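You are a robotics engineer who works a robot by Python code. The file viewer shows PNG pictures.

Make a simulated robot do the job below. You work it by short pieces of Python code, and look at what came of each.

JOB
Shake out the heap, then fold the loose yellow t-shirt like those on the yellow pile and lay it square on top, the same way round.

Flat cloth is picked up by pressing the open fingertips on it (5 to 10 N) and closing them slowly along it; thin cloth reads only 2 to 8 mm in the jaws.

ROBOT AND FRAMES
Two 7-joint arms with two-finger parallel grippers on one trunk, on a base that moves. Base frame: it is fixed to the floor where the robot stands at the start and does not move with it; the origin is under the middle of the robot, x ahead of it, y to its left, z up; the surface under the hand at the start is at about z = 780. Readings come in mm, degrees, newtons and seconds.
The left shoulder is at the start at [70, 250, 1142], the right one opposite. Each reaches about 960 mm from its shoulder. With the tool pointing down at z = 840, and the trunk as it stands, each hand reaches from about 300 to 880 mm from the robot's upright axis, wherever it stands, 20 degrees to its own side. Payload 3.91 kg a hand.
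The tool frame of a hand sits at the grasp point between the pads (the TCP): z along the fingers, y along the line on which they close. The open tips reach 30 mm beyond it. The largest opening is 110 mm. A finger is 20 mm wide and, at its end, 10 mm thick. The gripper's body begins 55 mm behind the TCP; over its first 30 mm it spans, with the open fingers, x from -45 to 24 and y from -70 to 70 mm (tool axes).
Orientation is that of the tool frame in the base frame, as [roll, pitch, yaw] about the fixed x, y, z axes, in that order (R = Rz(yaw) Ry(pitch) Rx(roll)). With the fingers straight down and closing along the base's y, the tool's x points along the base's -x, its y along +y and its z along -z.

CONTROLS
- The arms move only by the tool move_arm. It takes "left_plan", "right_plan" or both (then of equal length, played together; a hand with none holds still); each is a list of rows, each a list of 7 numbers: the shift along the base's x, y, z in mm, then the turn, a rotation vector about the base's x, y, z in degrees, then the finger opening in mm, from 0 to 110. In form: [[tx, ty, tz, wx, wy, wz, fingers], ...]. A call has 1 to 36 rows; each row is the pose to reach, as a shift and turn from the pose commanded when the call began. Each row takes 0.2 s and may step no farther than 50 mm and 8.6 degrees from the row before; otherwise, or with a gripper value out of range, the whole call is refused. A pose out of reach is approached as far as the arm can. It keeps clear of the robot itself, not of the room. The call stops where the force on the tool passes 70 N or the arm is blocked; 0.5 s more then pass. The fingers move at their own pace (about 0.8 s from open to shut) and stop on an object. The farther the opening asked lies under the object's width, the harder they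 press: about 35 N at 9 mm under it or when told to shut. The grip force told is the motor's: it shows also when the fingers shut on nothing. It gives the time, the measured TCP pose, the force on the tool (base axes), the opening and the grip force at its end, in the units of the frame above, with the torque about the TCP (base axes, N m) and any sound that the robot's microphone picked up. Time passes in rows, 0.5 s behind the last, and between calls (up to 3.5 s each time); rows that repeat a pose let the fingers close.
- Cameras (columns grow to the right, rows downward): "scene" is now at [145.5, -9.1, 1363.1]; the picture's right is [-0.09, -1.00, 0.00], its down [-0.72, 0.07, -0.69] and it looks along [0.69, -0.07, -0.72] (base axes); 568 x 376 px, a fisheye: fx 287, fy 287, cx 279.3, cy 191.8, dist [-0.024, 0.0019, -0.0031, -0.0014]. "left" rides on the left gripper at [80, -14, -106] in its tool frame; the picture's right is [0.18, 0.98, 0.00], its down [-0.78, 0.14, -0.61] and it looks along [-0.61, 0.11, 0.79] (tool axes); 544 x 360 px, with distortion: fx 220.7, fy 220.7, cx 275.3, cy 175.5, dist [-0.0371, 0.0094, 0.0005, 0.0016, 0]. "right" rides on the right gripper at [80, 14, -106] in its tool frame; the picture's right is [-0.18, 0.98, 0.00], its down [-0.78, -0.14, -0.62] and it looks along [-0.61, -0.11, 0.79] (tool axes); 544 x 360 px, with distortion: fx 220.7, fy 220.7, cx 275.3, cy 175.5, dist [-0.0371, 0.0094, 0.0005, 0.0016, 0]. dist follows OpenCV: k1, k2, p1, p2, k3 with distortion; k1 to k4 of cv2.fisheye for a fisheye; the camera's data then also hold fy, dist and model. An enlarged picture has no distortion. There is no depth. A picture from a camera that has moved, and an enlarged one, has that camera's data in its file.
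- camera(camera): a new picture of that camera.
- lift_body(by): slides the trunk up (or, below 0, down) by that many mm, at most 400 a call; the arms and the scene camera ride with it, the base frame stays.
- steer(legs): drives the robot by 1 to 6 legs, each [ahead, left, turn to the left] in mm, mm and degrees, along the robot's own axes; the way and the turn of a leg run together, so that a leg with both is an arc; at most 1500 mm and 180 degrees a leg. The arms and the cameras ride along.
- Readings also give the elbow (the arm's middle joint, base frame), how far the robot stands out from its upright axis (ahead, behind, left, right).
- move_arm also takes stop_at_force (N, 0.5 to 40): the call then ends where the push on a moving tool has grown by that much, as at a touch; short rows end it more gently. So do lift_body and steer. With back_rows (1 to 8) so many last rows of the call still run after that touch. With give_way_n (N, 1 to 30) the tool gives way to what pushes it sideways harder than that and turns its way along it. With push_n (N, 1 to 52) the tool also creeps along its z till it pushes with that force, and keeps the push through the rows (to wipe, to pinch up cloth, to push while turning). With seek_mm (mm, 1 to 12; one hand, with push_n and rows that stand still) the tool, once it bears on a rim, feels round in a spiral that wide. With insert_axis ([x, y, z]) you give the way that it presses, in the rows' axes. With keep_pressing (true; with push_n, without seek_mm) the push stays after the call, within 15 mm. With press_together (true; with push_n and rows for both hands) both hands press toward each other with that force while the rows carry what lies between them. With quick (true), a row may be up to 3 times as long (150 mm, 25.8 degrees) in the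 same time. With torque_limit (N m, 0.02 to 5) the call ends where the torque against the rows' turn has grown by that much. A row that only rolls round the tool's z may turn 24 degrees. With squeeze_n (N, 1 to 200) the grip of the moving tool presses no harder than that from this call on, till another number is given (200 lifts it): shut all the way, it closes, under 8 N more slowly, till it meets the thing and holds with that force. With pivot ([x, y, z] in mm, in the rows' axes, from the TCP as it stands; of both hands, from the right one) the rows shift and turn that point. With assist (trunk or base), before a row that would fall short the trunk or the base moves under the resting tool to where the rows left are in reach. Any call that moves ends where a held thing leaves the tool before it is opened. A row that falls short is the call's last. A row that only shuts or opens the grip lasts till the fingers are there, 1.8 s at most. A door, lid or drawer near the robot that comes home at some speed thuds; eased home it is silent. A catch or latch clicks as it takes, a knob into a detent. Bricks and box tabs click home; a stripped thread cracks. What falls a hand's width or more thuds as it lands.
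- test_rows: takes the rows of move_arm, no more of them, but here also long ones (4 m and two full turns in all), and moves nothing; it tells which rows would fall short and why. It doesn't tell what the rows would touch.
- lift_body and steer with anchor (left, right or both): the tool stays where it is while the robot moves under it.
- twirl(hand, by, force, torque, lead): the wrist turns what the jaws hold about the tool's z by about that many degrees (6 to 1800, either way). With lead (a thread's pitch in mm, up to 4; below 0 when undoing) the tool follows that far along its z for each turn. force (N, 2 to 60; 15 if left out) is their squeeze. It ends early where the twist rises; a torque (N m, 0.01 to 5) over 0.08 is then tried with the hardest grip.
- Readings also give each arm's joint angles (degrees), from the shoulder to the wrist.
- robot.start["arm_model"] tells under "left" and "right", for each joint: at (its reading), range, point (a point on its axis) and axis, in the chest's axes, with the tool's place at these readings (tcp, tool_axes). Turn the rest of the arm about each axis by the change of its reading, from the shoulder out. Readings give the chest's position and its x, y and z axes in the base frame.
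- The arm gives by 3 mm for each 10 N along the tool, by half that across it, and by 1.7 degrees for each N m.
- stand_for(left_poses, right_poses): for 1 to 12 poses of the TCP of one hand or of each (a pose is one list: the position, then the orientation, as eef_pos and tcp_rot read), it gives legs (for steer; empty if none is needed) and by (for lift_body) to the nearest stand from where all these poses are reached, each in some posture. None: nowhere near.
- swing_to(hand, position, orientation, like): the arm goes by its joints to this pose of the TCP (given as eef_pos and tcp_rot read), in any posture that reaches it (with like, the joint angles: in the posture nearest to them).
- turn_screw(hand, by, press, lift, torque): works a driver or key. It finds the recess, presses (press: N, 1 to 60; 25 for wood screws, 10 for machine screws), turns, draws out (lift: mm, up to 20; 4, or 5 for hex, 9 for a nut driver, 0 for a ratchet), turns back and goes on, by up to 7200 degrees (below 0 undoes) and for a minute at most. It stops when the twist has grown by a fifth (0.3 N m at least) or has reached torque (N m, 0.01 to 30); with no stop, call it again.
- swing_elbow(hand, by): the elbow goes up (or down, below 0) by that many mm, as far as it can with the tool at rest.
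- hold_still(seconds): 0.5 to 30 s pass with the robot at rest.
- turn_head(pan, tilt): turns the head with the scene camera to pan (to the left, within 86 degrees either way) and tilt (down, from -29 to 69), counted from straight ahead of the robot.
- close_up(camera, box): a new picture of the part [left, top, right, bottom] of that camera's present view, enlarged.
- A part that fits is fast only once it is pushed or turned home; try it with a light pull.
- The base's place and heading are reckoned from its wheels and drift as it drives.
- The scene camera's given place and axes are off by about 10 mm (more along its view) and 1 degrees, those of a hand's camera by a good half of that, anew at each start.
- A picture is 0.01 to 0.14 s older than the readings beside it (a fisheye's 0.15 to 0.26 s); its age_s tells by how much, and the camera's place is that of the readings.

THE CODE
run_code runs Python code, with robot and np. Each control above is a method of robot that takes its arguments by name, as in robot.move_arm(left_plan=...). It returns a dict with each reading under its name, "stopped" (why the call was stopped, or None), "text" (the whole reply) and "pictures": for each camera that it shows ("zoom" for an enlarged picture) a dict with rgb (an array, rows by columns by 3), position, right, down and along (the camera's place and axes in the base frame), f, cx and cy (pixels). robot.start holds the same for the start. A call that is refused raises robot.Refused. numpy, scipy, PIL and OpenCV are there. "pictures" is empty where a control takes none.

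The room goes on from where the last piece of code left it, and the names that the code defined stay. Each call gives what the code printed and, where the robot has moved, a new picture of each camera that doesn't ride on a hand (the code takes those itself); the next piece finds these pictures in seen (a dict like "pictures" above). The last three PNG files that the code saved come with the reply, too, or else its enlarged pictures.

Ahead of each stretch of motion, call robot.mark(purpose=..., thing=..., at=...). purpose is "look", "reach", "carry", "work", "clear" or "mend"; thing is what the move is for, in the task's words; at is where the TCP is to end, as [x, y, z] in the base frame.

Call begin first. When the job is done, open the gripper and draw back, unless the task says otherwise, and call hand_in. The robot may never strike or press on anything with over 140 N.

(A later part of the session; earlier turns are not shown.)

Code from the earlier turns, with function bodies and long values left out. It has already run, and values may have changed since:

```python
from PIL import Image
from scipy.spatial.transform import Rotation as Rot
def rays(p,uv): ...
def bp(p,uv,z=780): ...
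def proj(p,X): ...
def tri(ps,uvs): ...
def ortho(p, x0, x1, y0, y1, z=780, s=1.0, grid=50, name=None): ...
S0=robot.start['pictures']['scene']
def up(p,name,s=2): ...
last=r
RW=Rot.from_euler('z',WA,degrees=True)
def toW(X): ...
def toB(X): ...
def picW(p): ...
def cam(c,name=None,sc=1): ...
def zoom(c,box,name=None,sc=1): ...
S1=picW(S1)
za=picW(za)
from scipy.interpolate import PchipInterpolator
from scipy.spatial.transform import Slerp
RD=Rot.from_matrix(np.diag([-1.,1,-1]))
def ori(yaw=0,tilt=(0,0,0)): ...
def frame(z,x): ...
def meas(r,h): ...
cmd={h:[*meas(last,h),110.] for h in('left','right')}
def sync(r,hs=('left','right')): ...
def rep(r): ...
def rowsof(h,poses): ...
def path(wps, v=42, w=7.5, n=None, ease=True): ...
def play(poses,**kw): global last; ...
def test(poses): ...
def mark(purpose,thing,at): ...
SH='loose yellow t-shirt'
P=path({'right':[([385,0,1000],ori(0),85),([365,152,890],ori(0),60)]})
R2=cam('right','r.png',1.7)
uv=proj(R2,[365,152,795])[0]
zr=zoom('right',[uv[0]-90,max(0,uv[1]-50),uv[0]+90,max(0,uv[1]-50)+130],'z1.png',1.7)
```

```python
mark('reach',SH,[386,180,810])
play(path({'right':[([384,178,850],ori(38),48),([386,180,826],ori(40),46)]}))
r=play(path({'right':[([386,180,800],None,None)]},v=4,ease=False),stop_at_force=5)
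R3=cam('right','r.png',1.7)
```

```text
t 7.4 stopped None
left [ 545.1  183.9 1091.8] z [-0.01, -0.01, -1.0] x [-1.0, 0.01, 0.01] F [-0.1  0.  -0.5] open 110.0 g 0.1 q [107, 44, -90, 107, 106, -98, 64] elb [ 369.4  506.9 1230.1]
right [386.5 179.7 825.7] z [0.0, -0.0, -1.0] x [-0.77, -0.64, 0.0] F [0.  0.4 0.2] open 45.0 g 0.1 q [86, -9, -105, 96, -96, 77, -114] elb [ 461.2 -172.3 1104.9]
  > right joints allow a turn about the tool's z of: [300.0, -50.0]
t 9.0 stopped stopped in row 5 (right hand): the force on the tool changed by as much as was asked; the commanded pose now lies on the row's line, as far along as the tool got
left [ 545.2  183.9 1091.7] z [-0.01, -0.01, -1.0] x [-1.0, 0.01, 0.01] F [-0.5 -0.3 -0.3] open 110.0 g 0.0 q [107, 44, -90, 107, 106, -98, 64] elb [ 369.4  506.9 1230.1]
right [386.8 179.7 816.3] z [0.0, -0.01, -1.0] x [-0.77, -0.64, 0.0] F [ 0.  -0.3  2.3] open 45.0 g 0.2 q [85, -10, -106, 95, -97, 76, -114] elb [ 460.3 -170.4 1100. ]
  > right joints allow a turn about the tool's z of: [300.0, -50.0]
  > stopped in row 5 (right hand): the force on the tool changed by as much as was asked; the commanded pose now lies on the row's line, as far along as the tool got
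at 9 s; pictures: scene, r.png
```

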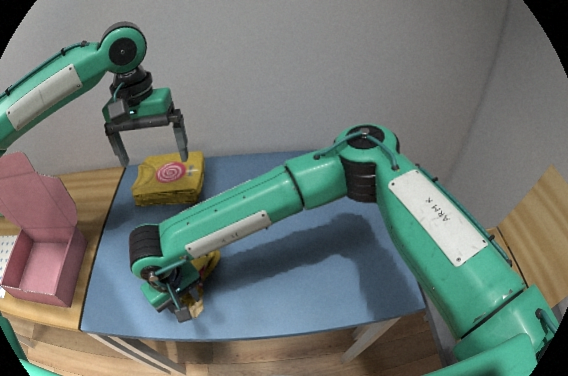

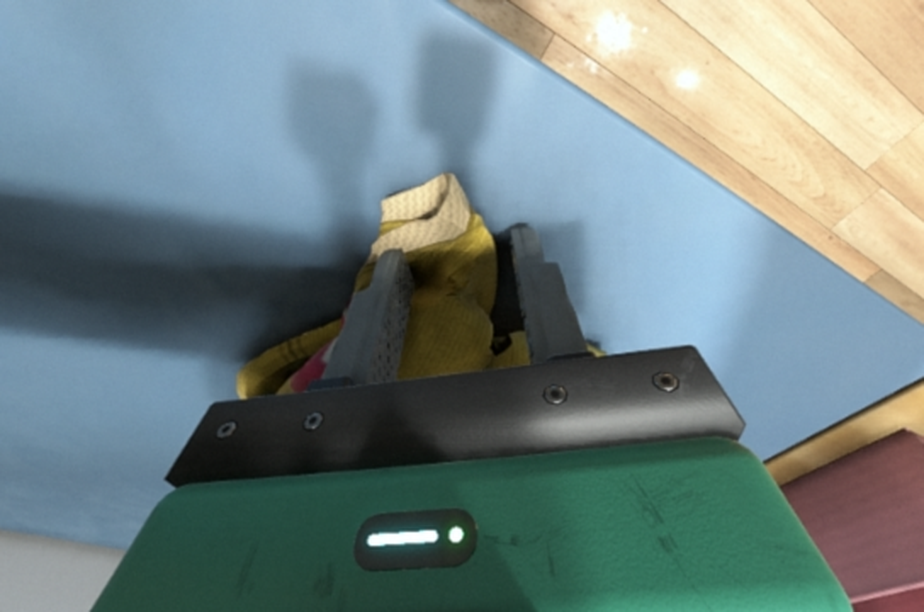

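```python
def pinch(hs,push=6,n=6,pre=2):
    P={h:[(cmd[h][0],cmd[h][1],cmd[h][2])]*pre+[(cmd[h][0],cmd[h][1],o) for o in np.linspace(cmd[h][2],0,n+1)[1:]]+[(cmd[h][0],cmd[h][1],0)] for h in hs}
    return play(P,push_n=push)
mark('work',SH,[386,180,813])
r=pinch(['right'])
R3=cam('right','r.png',1.7)
```

```text
t 17.1 stopped None
left [ 545.2  183.7 1091.8] z [-0.01, -0.01, -1.0] x [-1.0, 0.01, 0.01] F [-0.1 -0.3 -0.3] open 110.0 g 0.0 q [107, 44, -90, 107, 106, -98, 64] elb [ 369.4  506.9 1230.1]
right [387.6 179.4 815.8] z [-0.0, -0.0, -1.0] x [-0.77, -0.64, 0.01] F [-0.1 -1.2  6. ] open 4.5 g 7.7 q [85, -9, -105, 95, -97, 76, -115] elb [ 460.2 -172.8 1098.7]
  > right joints allow a turn about the tool's z of: [300.0, -50.0]
at 17 s; pictures: scene, r.png
```

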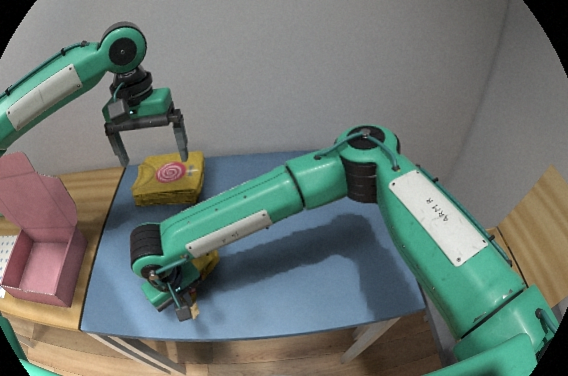

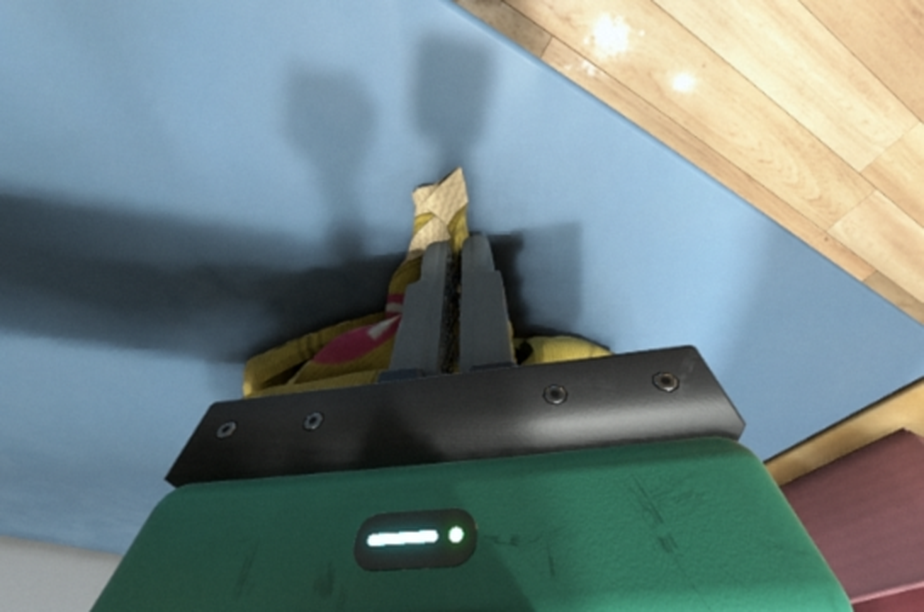

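```python
print(tri([picW(S0),S1],[(176,66),(24,155)]), tri([picW(S0),S1],[(201,110),(76,215)]))
def inw(h,t):  # tool in the y-z plane, leaning inward by t deg from straight down, camera on the inner/top side
    s=1 if h=='right' else -1; t=np.radians(t)
    return frame([0,s*np.sin(t),-np.cos(t)],[0,s*np.cos(t),np.sin(t)])
P=path({'right':[([395,165,900],ori(25),0),([450,60,1090],ori(-35,(15,0,0)),0),([520,-40,1300],inw('right',50),0)],
        'left':[([545,215,1095],ori(12),None),([535,260,1110],ori(50,(-25,0,0)),None),([520,250,1130],inw('left',60),80)]})
test(P)
```

```text
(array([ 543. ,  482. , 1118.3]), [3.0, 3.0]) (array([ 443.6,  336.2, 1042.5]), [14.1, 14.1])
20 rows; every row is in reach
at 17 s; pictures: scene
```

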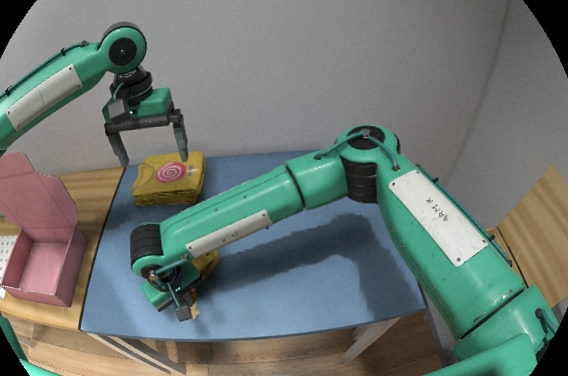

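```python
zx=zoom('scene',[0,140,130,320],'z1.png',1.4)
S0W=picW(S0)
Image.fromarray(S0['rgb'][50:210,80:240]).resize((800,800),Image.LANCZOS).save('z2.png')
print(bp(S0W,[[163,199],[196,160]]),bp(S1,[[70,307],[85,255]]))
```

```text
[[365.8 493.8 780. ]
 [552.8 488.3 780. ]] [[363.  495.7 780. ]
 [523.7 488.7 780. ]]
at 17 s; pictures: z1.png, z2.png
```

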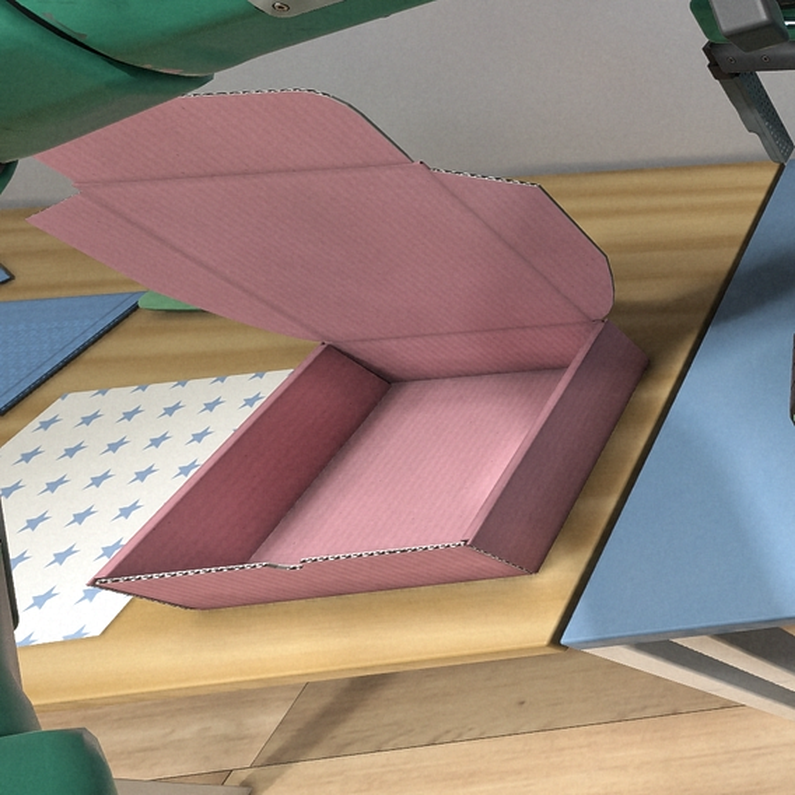

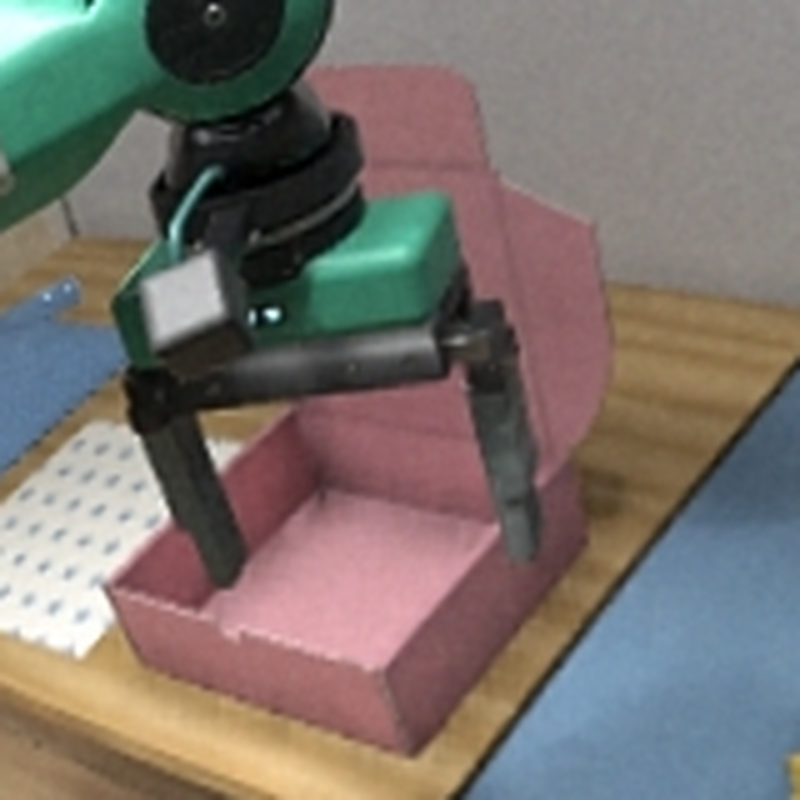

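```python
P=path({'right':[([395,165,900],ori(25),0),([440,50,1090],ori(-35,(15,0,0)),0),([500,-70,1300],inw('right',50),0)],
        'left':[([545,205,1100],ori(12),None),([530,230,1125],ori(50,(-25,0,0)),None),([500,210,1140],inw('left',60),80)]})
mark('work',SH,[500,-70,1300])
play(P)
S=cam('scene'); 
L=cam('left','l.png',1.5); R=cam('right','r.png',1.5)
uv=proj(S,[[500,-50,1300],[500,-50,800]]);print(uv)
zs=zoom('scene',[200,0,420,280],'z1.png',1.6)
```

```text
t 22.7 stopped None
left [ 501.2  210.2 1140.4] z [-0.0, -0.87, -0.5] x [0.0, -0.5, 0.87] F [-1.2 -0.7  1.8] open 79.0 g 0.0 q [97, 71, -83, 115, 143, -60, 127] elb [ 228.3  618.5 1162. ]
right [ 500.   -69.5 1298. ] z [-0.0, 0.76, -0.64] x [-0.0, 0.64, 0.76] F [-0.1 -0.3 -1.4] open 3.8 g 4.5 q [104, 41, -64, 103, -53, 73, -18] elb [ 367.9 -503.6 1227. ]
  > left joints allow a turn about the tool's z of: [320.0, -50.0]
  > right joints allow a turn about the tool's z of: [240.0, -160.0]
[[281.3  13. ]
 [280.1 250.9]]
at 25 s; pictures: scene, l.png, r.png, z1.png
```

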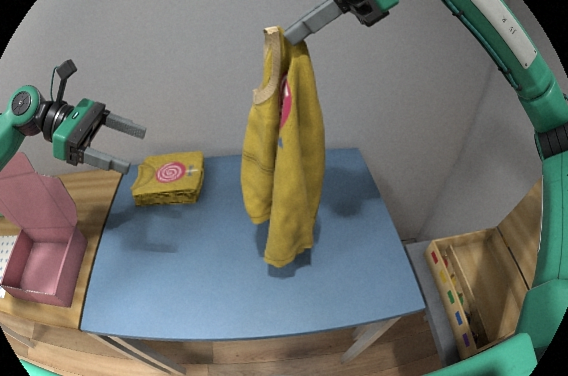

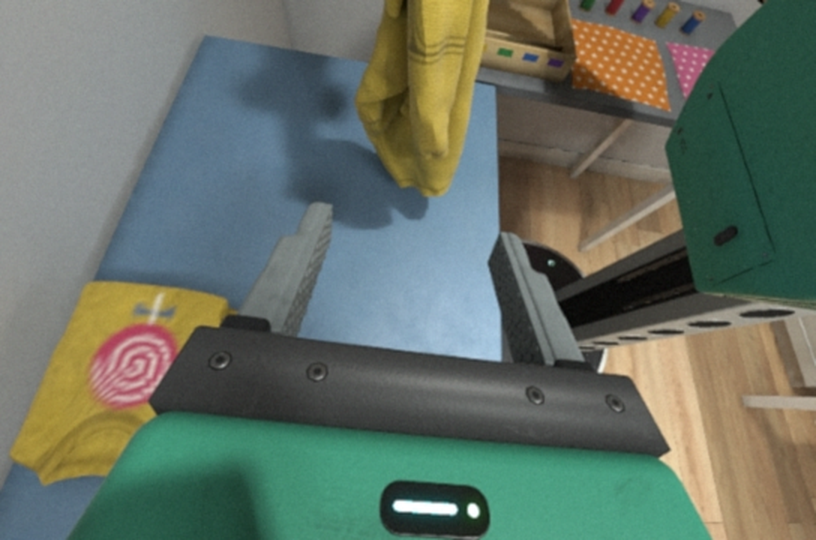

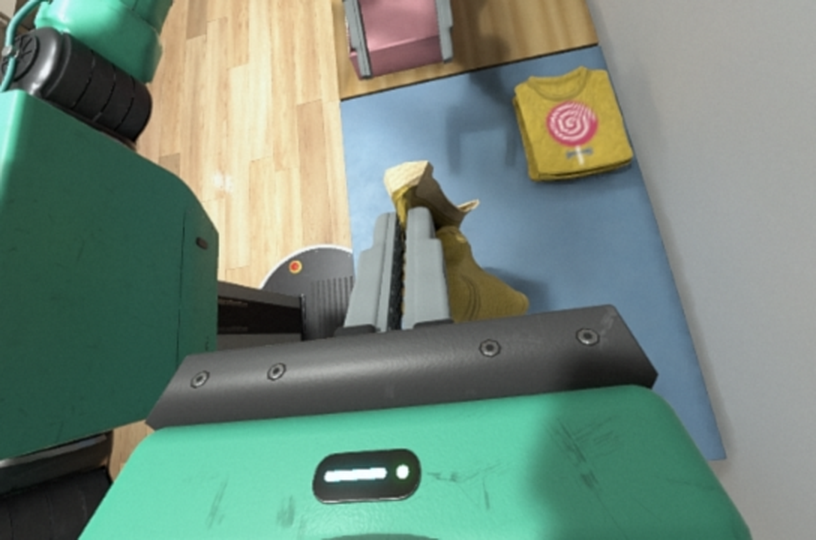

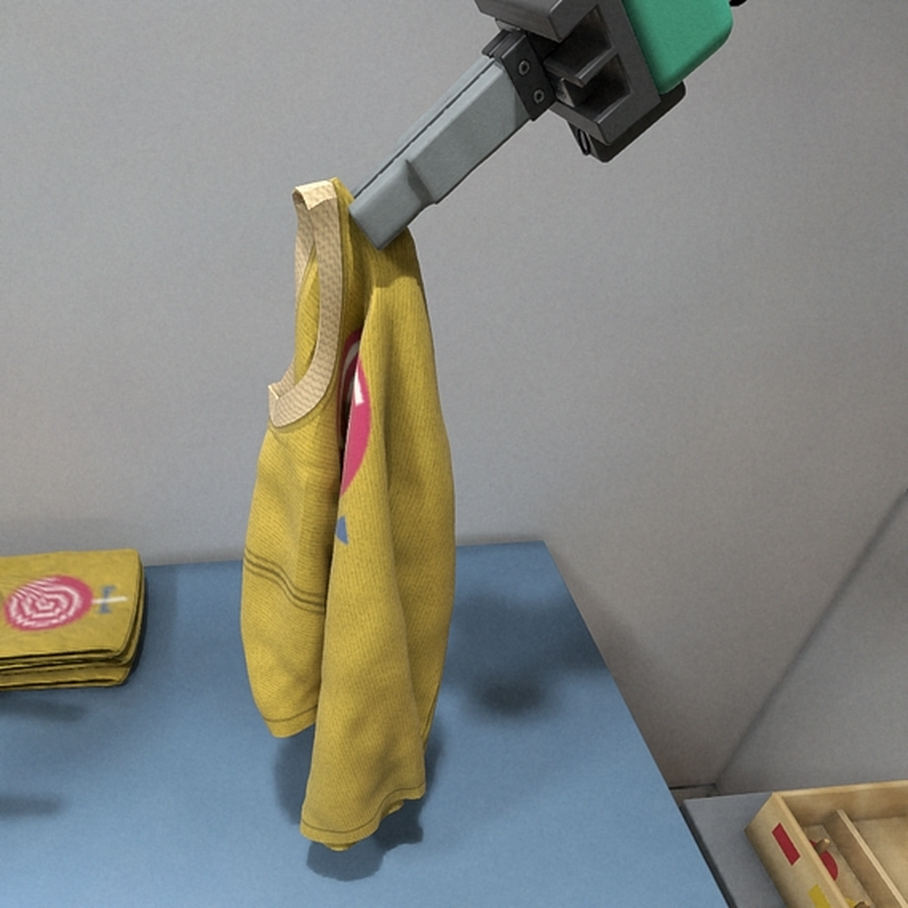

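```python
zs2=zoom('scene',[230,70,300,170],'z1.png',1.5)
zl=zoom('left',[220,0,350,100],'z2.png',1.5)
zr=zoom('right',[260,110,380,230],'z3.png',1.5)
for p in(zs2,zl,zr): print(p['position'])
```

```text
[ 148.2  -10.  1362. ]
[ 516.6  263.  1261.7]
[ 513.7  -99.3 1426.8]
at 25 s; pictures: z1.png, z2.png, z3.png
```

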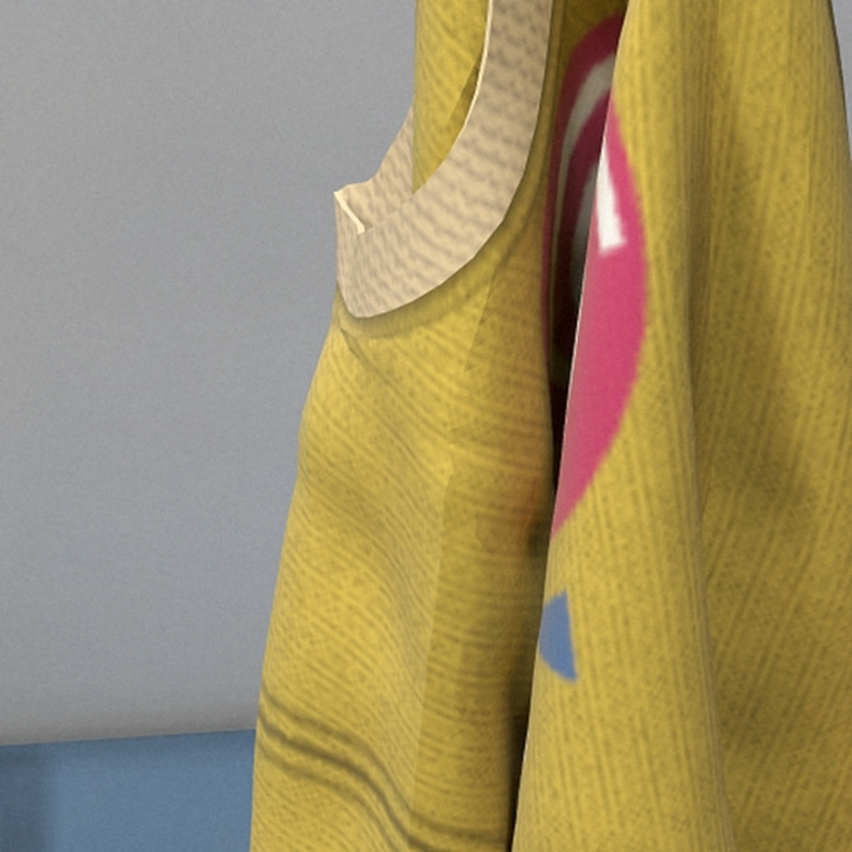

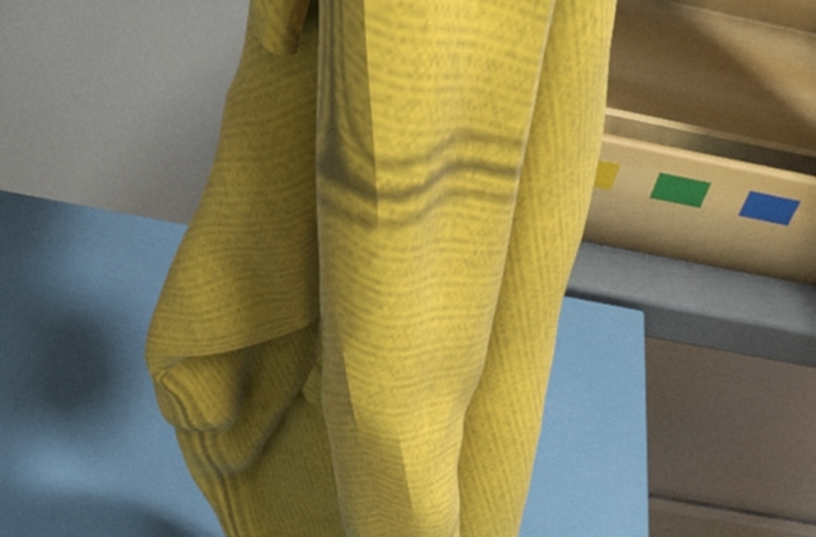

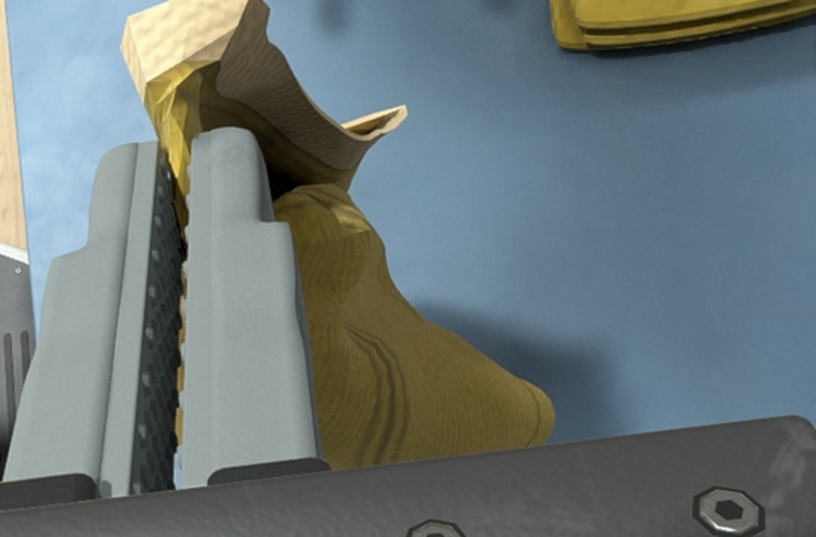

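```python
print('shoulder end',tri([zs2,zl],[np.array([260,725])/1.5,np.array([335,172])/1.5]))
print('armhole front',tri([zs2,zl],[np.array([430,835])/1.5,np.array([518,172])/1.5]))
print('collar tip',tri([zs2,zr],[np.array([335,190])/1.5,np.array([405,106])/1.5]))
print('collar top',tri([zs,zr],[np.array([300,186])/1.6,np.array([130,20])/1.5]))
print('hem',tri([zs,L],[np.array([340,848])/1.6,np.array([430,195])/1.5]))
print('sleeve end',tri([zs,L],[np.array([275,735])/1.6,np.array([432,160])/1.5]))
print(proj(zs,cmd['right'][0]+30*cmd['right'][1].as_matrix()[:,2])*1.6)
```

```text
shoulder end (array([ 513.8,    7.1, 1081.7]), [5.5, 5.5])
armhole front (array([ 472.6,  -22.1, 1077.8]), [0.5, 0.5])
collar tip (array([ 542.2,   -8.2, 1177.7]), [5.7, 5.7])
collar top (array([ 490.1,  -27.3, 1285.1]), [4.3, 4.3])
hem (array([446.2, -43.5, 821.4]), [0.9, 0.9])
sleeve end (array([467.7,   0.2, 953.2]), [0.5, 0.5])
[[336.3 184.9]]
at 25 s; pictures: none, as the robot has not moved
```

```python
zL=np.array([-0.40,-0.90,-0.17]); RLg=frame(zL,[0,0,1]); zL=RLg.as_matrix()[:,2]
G=np.array([514,8,1092.])
P=path({'left':[(G-zL*85,RLg,60)]})
test(P)
P2=path({'left':[(G-zL*85,RLg,60),(G-zL*8,None,None),([510,100,1180],inw('left',55),None),([500,130,1260],inw('left',25),None)]})
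test(P2)
```

```text
6 rows; every row is in reach
17 rows; every row is in reach
at 25 s; pictures: scene
```

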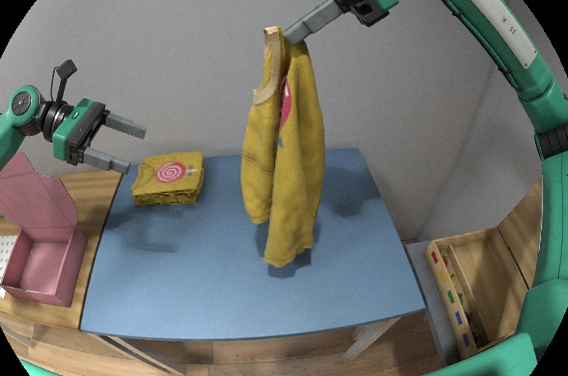

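```python
mark('reach',SH,G-zL*85)
play(P)
L=cam('left','l.png',1.7)
print(proj(L,[[514,8,1082],G])*1.7)
zs3=zoom('scene',[170,70,310,200],'z1.png',1.5)
```

```text
t 27.1 stopped None
left [ 549.4   83.6 1106.6] z [-0.4, -0.9, -0.17] x [-0.06, -0.15, 0.99] F [-2.6 -0.4  1.5] open 58.8 g 0.2 q [72, 44, -64, 96, 152, -70, 109] elb [ 367.1  509.  1054.1]
right [ 499.4  -69.9 1298. ] z [-0.0, 0.76, -0.64] x [-0.0, 0.64, 0.76] F [ 0.2 -0.1 -1.3] open 3.8 g 4.3 q [105, 41, -65, 103, -52, 73, -19] elb [ 366.1 -505.8 1231.1]
  > left joints allow a turn about the tool's z of: [310.0, -70.0]
[[467.7 213.8]
 [471.  198.4]]
at 27 s; pictures: scene, l.png, z1.png
```

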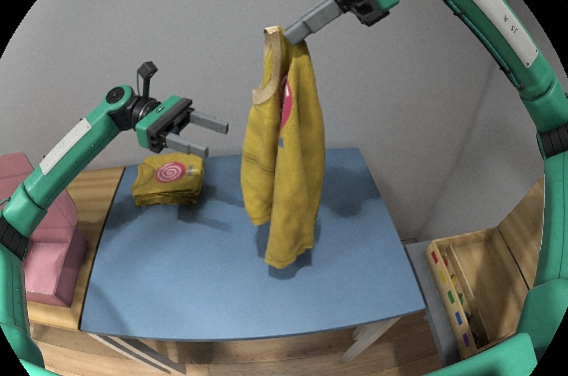

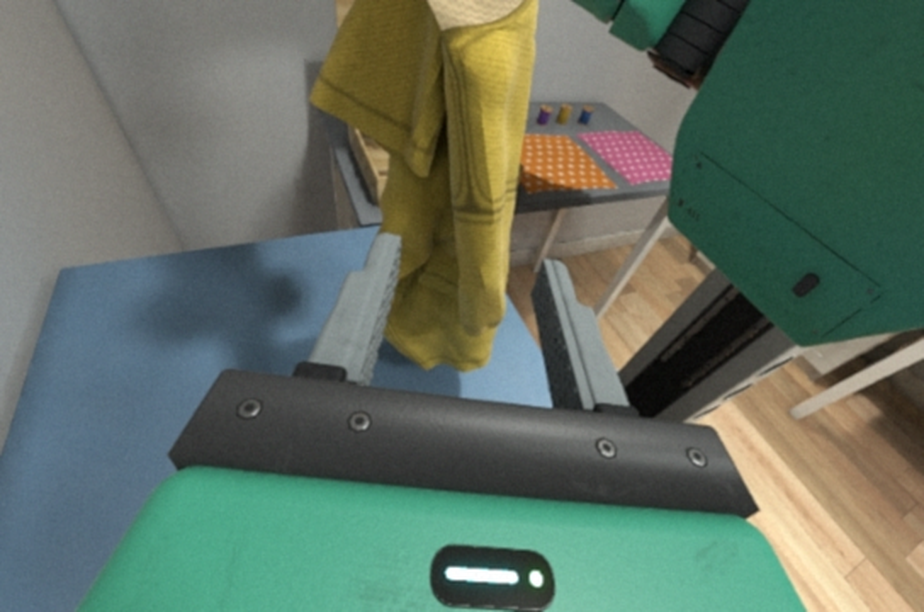

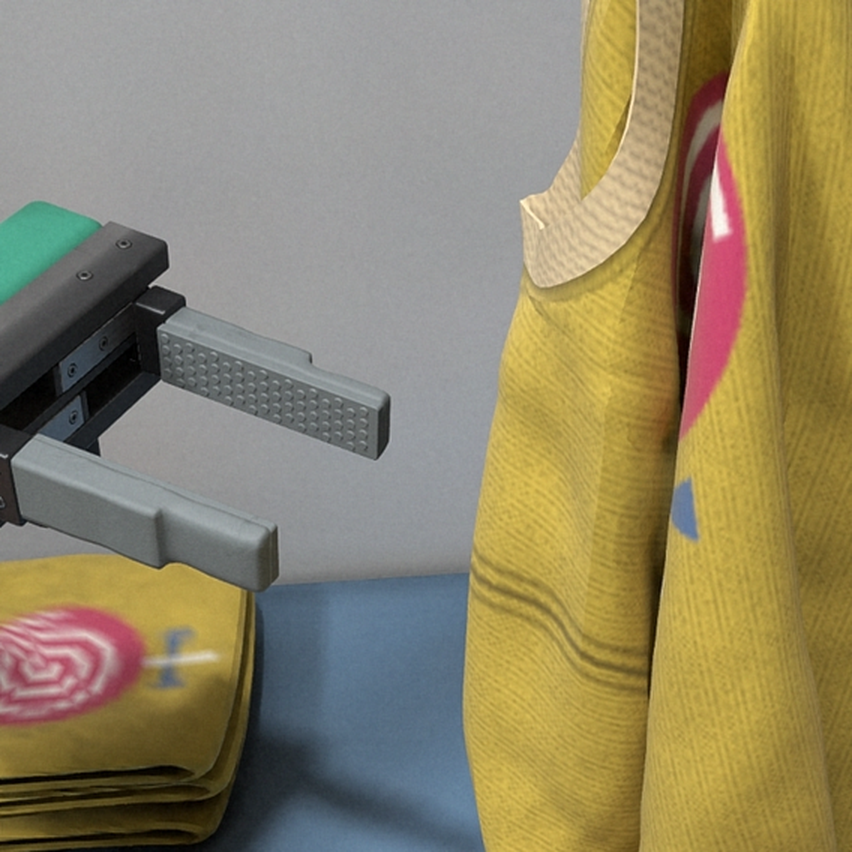

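```python
X,e=tri([zs3,L],[np.array([472,575])/1.5,np.array([477,208])/1.7]);print(X,e)
X2,e=tri([zl,L],[np.array([335,172])/1.5,np.array([477,208])/1.7]);print(X2,e)
G=np.array([X[0],X[1],X[2]+8])
mark('reach',SH,G-zL*6)
P=path({'left':[(G-zL*6,None,44)]},v=30)
P['left']+=[(G-zL*6,RLg,o) for o in(30,15,0,0)]
play(P)
L=cam('left','l.png',1.7)
zs3=zoom('scene',[170,70,310,200],'z1.png',1.5)
```

```text
[ 506.3    7.2 1082.1] [2.5, 2.5]
[ 517.    21.  1096.1] [0.6, 0.6]
t 31.0 stopped None
left [ 510.    13.2 1091.5] z [-0.4, -0.9, -0.17] x [-0.07, -0.15, 0.99] F [-2.7 -0.4  1.3] open 2.9 g 35.1 q [68, 38, -63, 103, 144, -60, 115] elb [ 382.6  479.9 1027.9]
right [ 499.5  -70.2 1297.9] z [-0.0, 0.77, -0.64] x [-0.0, 0.64, 0.77] F [ 0.1 -0.  -1.7] open 3.8 g 4.7 q [105, 41, -65, 103, -52, 73, -19] elb [ 366.1 -505.8 1231.1]
  > left joints allow a turn about the tool's z of: [310.0, -70.0]
at 31 s; pictures: scene, l.png, z1.png
```

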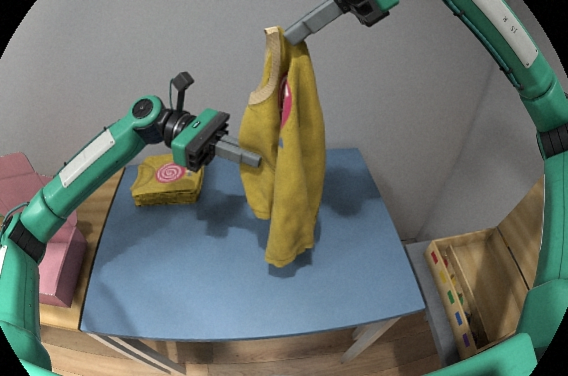

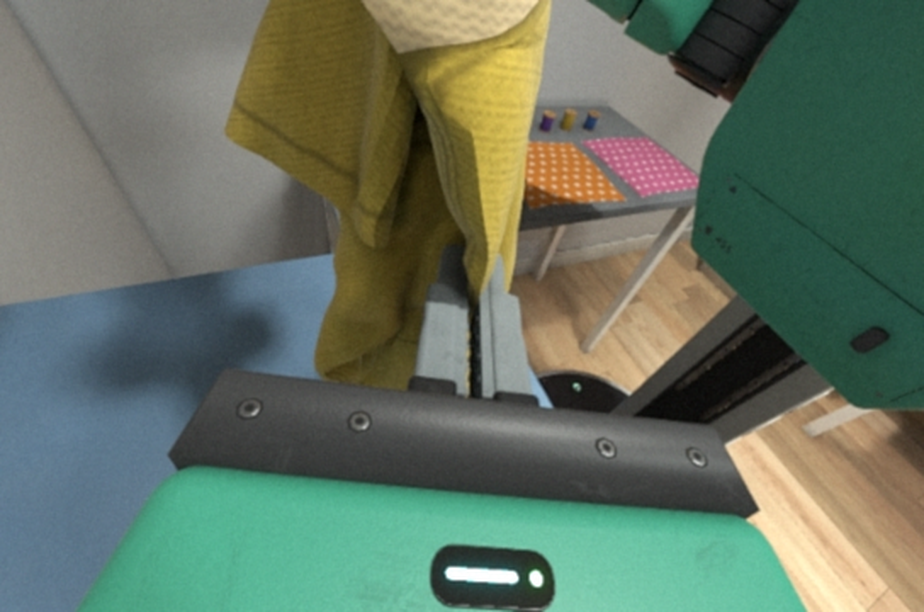

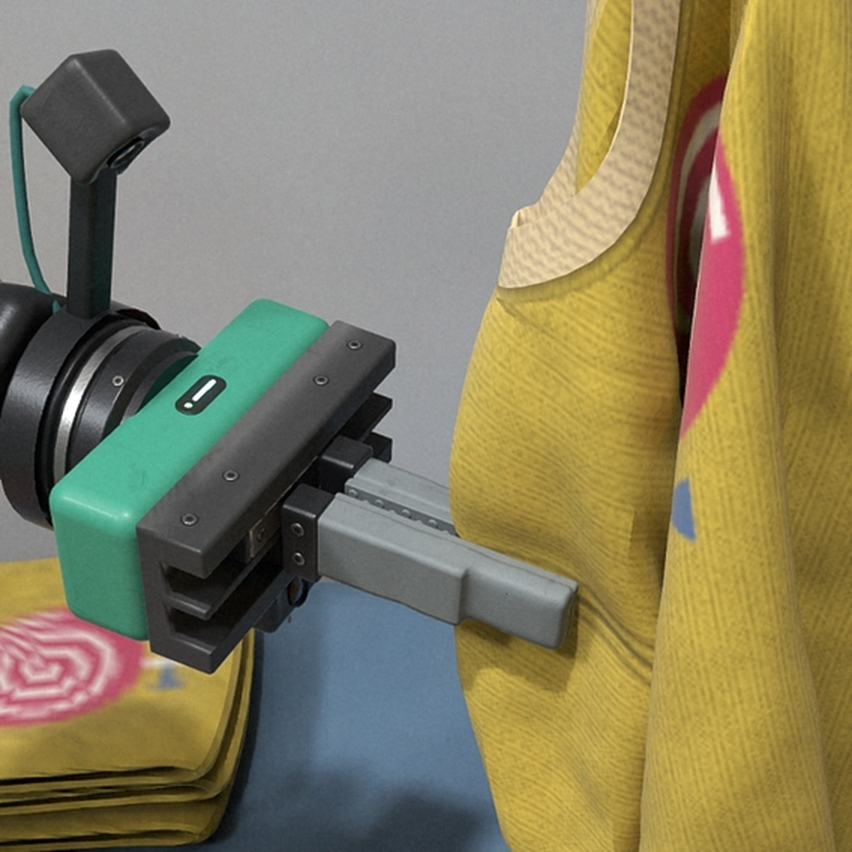

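```python
def gp(p,R,d=20): return np.array(p,float)-d*R.as_matrix()[:,2]
def wp(p,R,o=None,d=20): return (gp(p,R,d),R,o)
P=path({'left':[wp([500,85,1160],inw('left',55)),wp([500,105,1240],inw('left',32)),wp([500,85,1298],inw('left',35)),wp([500,45,1310],inw('left',42))],
        'right':[wp([500,-65,1262],inw('right',38)),wp([500,-80,1240],inw('right',32)),wp([500,-60,1190],inw('right',55)),wp([500,5,1130],inw('right',80))]},v=35)
r=test(P)
if 'every row' in r['text']:
    mark('work',SH,P['left'][-1][0])
    play(P)
    R=cam('right','r.png',1.7)
    zs=zoom('scene',[170,0,390,280],'z1.png',1.6)
```

```text
16 rows; every row is in reach
t 35.8 stopped None
left [ 501.8   59.1 1324.8] z [-0.0, -0.67, -0.74] x [0.0, -0.74, 0.67] F [-1.4 -0.4  0.1] open 2.7 g 34.3 q [113, 38, -69, 98, 129, -80, 163] elb [ 376.9  478.2 1272.9]
right [ 499.6  -14.  1131.8] z [0.0, 0.98, -0.18] x [0.0, 0.18, 0.98] F [ 0.7  0.2 -1.2] open 0.0 g 27.2 q [72, 45, -64, 119, -57, 34, -37] elb [ 350.4 -525.  1060. ]
  > left joints allow a turn about the tool's z of: [350.0, -30.0]
  > right joints allow a turn about the tool's z of: [310.0, -140.0]
at 37 s; pictures: scene, r.png, z1.png
```

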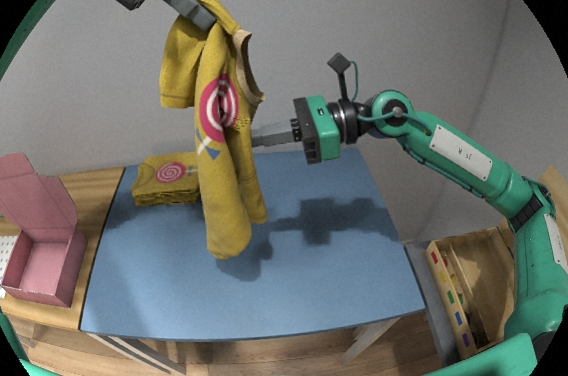

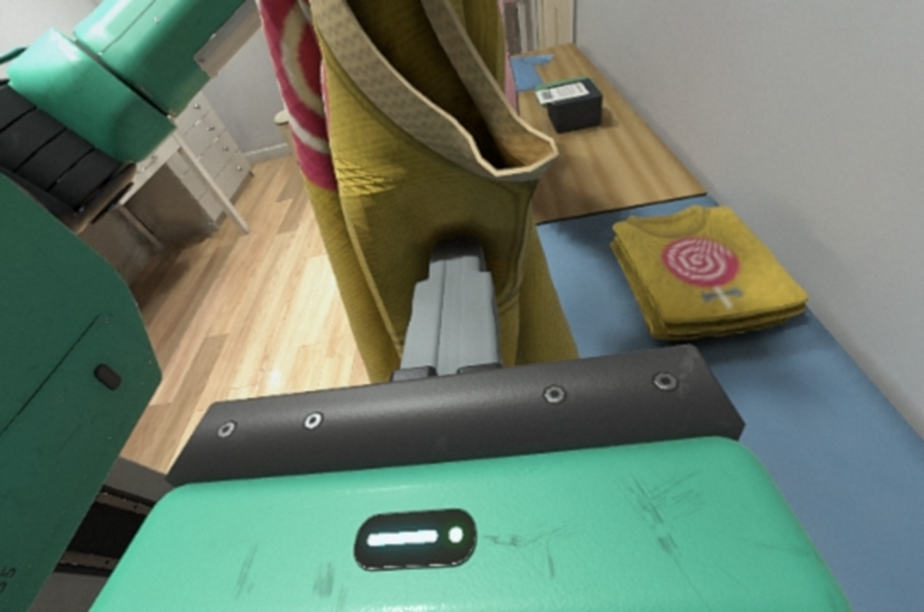

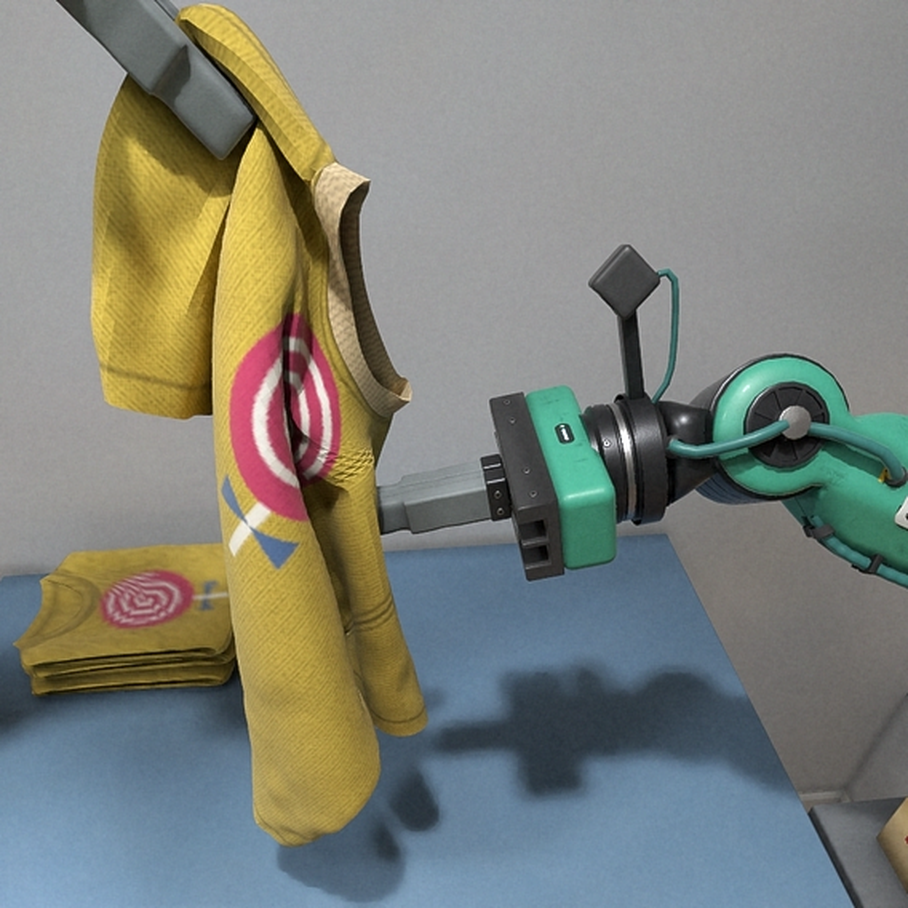

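```python
RRg=frame([-0.45,0.88,-0.17],[0,0,1]); zR=RRg.as_matrix()[:,2]
G=np.array([520,5,1080.])
P=path({'right':[([515,-55,1125],None,10),(G-zR*85,RRg,60)]},v=35)
mark('reach',SH,G-zR*85)
play(P)
R=cam('right','r.png',1.7)
zs=zoom('scene',[190,70,330,240],'z1.png',1.6)
print(proj(R,G)*1.7)
```

```text
t 39.6 stopped None
left [ 500.9   58.8 1325.1] z [-0.0, -0.67, -0.74] x [0.0, -0.74, 0.67] F [-1.1 -0.8  0. ] open 2.7 g 34.9 q [113, 38, -69, 98, 129, -80, 163] elb [ 375.9  477.7 1274.2]
right [ 556.8  -69.  1092.7] z [-0.45, 0.88, -0.17] x [-0.08, 0.15, 0.99] F [ 0.9  0.4 -1.8] open 60.1 g 0.0 q [65, 35, -55, 91, -36, 77, -67] elb [ 377.9 -471.8 1011.9]
  > right joints allow a turn about the tool's z of: [290.0, -120.0]
[[468.7 194.5]]
at 41 s; pictures: scene, r.png, z1.png
```

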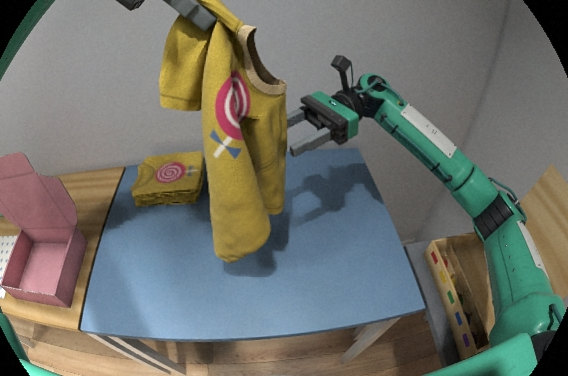

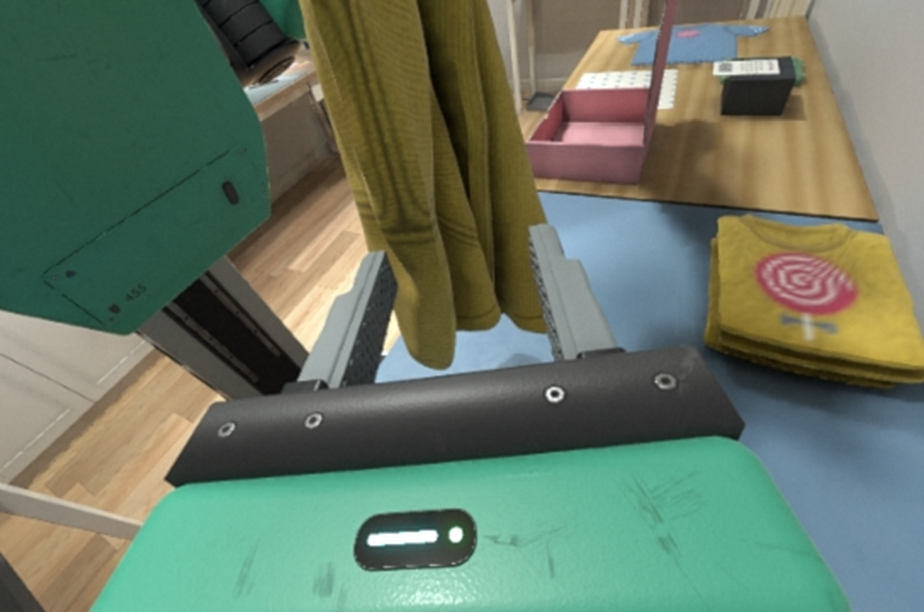

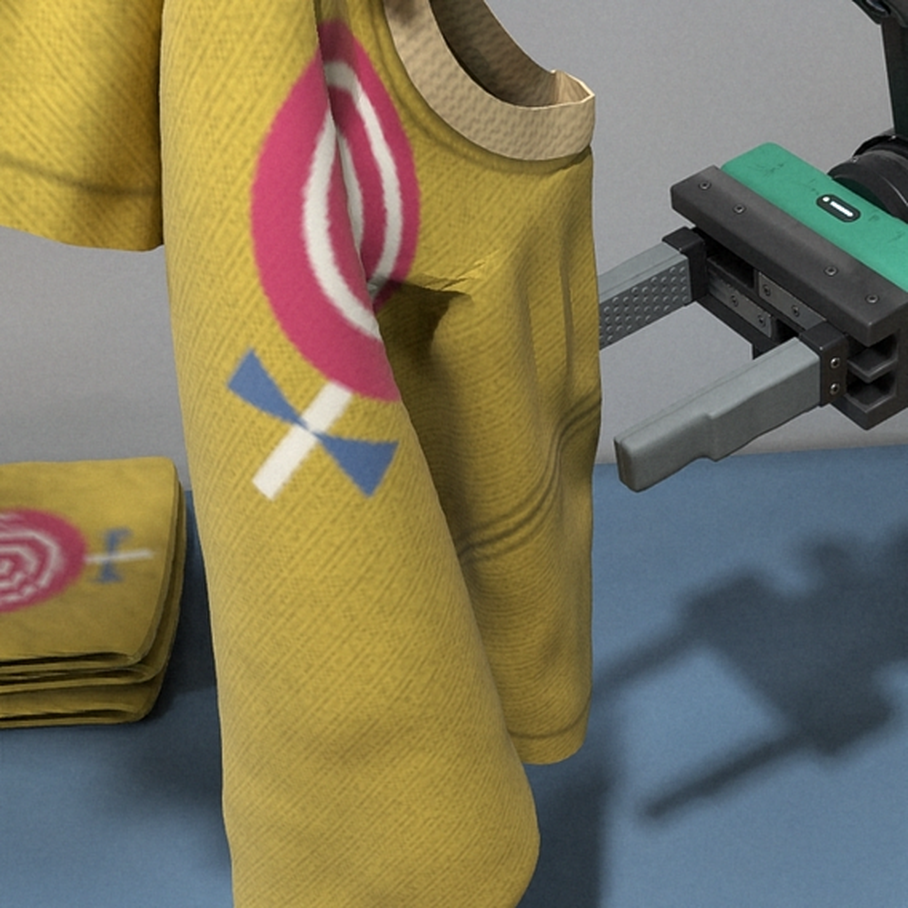

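```python
X,e=tri([zs,R],[np.array([599,408])/1.6,np.array([404,222])/1.7]);print(X,e)
print(cmd['right'][1].inv().apply(X-cmd['right'][0]))
for h,p in(('right',R),):
    c=cmd[h]
    print(proj(p,c[0]+c[1].apply([[8,30,30],[8,-30,30]]))*1.7)
    print(proj(zs,c[0]+c[1].apply([[10,-40,30],[-10,-40,30],[10,-30,30]]))*1.6)
```

```text
[ 518.1  -55.6 1100.2] [7.6, 7.6]
[ 10.9 -29.3  29.3]
[[540.2 218.2]
 [393.  242.1]]
[[596.3 414.7]
 [603.9 461. ]
 [578.7 399. ]]
at 41 s; pictures: none, as the robot has not moved
```

```python
X,e=tri([zs,R],[np.array([599-22,408-25])/1.6,np.array([404+6,222-9])/1.7]);print(X,e)
print(cmd['right'][1].inv().apply(X-cmd['right'][0]))
zq=zoom('scene',[280,115,340,175],'z1.png',1.6)
c=meas(last,'right')
print(proj(zq,c[0]+c[1].apply([[10,-40,30],[-10,-40,30],[10,-30,30]]))*1.6)
zq2=zoom('right',[190,110,350,216],'z2.png',1.7)
print(proj(zq2,c[0]+c[1].apply([[10,30,30],[10,-30,30],[-10,30,30],[-10,-30,30]]))*1.7)
```

```text
[ 522.6  -51.6 1105. ] [4.6, 4.6]
[ 15.9 -23.4  29.9]
[[155.  445.9]
 [173.1 557.2]
 [112.1 407.9]]
[[725.   99.6]
 [233.9 181.7]
 [735.8 242.4]
 [280.2 312.9]]
at 42 s; pictures: z1.png, z2.png
```

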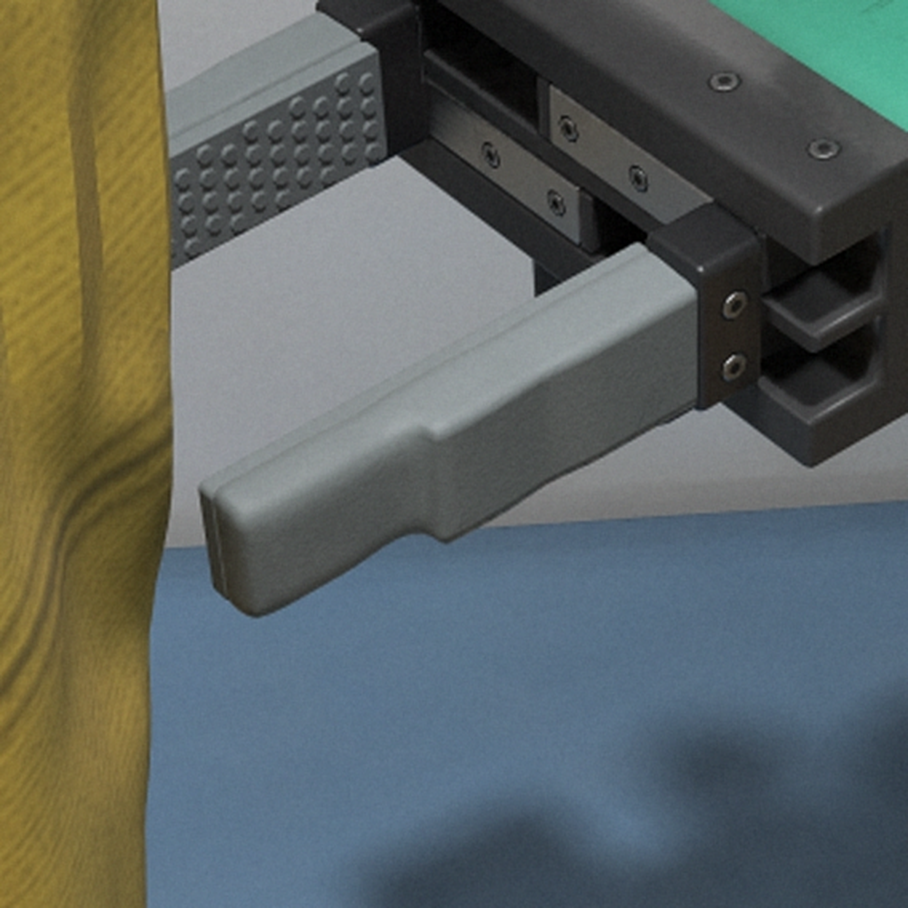

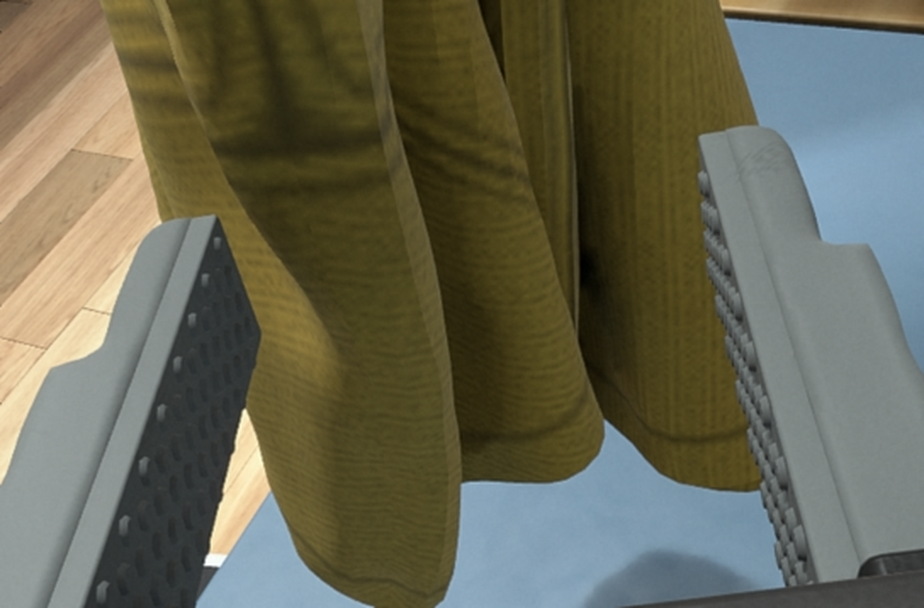

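```python
X,e=tri([zs,R],[np.array([599-31,408-28])/1.6,np.array([404+6.5,222-9])/1.7]);print(X,e)
G=X+[0,0,6]
mark('reach',SH,G-zR*2)
P=path({'right':[(G-zR*34,None,50),(G-zR*2,None,40)]},v=18)
P['right']+=[(G-zR*2,RRg,o) for o in(28,14,0,0)]
play(P)
R=cam('right','r.png',1.7)
zs=zoom('scene',[190,70,330,240],'z1.png',1.6)
```

```text
[ 522.9  -49.9 1105.1] [3.2, 3.2]
t 45.1 stopped None
left [ 501.2   58.9 1324.9] z [-0.0, -0.67, -0.74] x [0.0, -0.74, 0.67] F [-1.4 -0.5 -0.1] open 2.7 g 35.7 q [113, 38, -69, 98, 129, -80, 163] elb [ 375.9  477.7 1274.2]
right [ 523.6  -51.3 1109.9] z [-0.45, 0.88, -0.17] x [-0.08, 0.15, 0.99] F [ 1.   0.2 -1.8] open 2.5 g 34.9 q [66, 36, -56, 98, -36, 71, -64] elb [ 374.6 -479.9 1017.1]
  > right joints allow a turn about the tool's z of: [290.0, -130.0]
at 46 s; pictures: scene, r.png, z1.png
```

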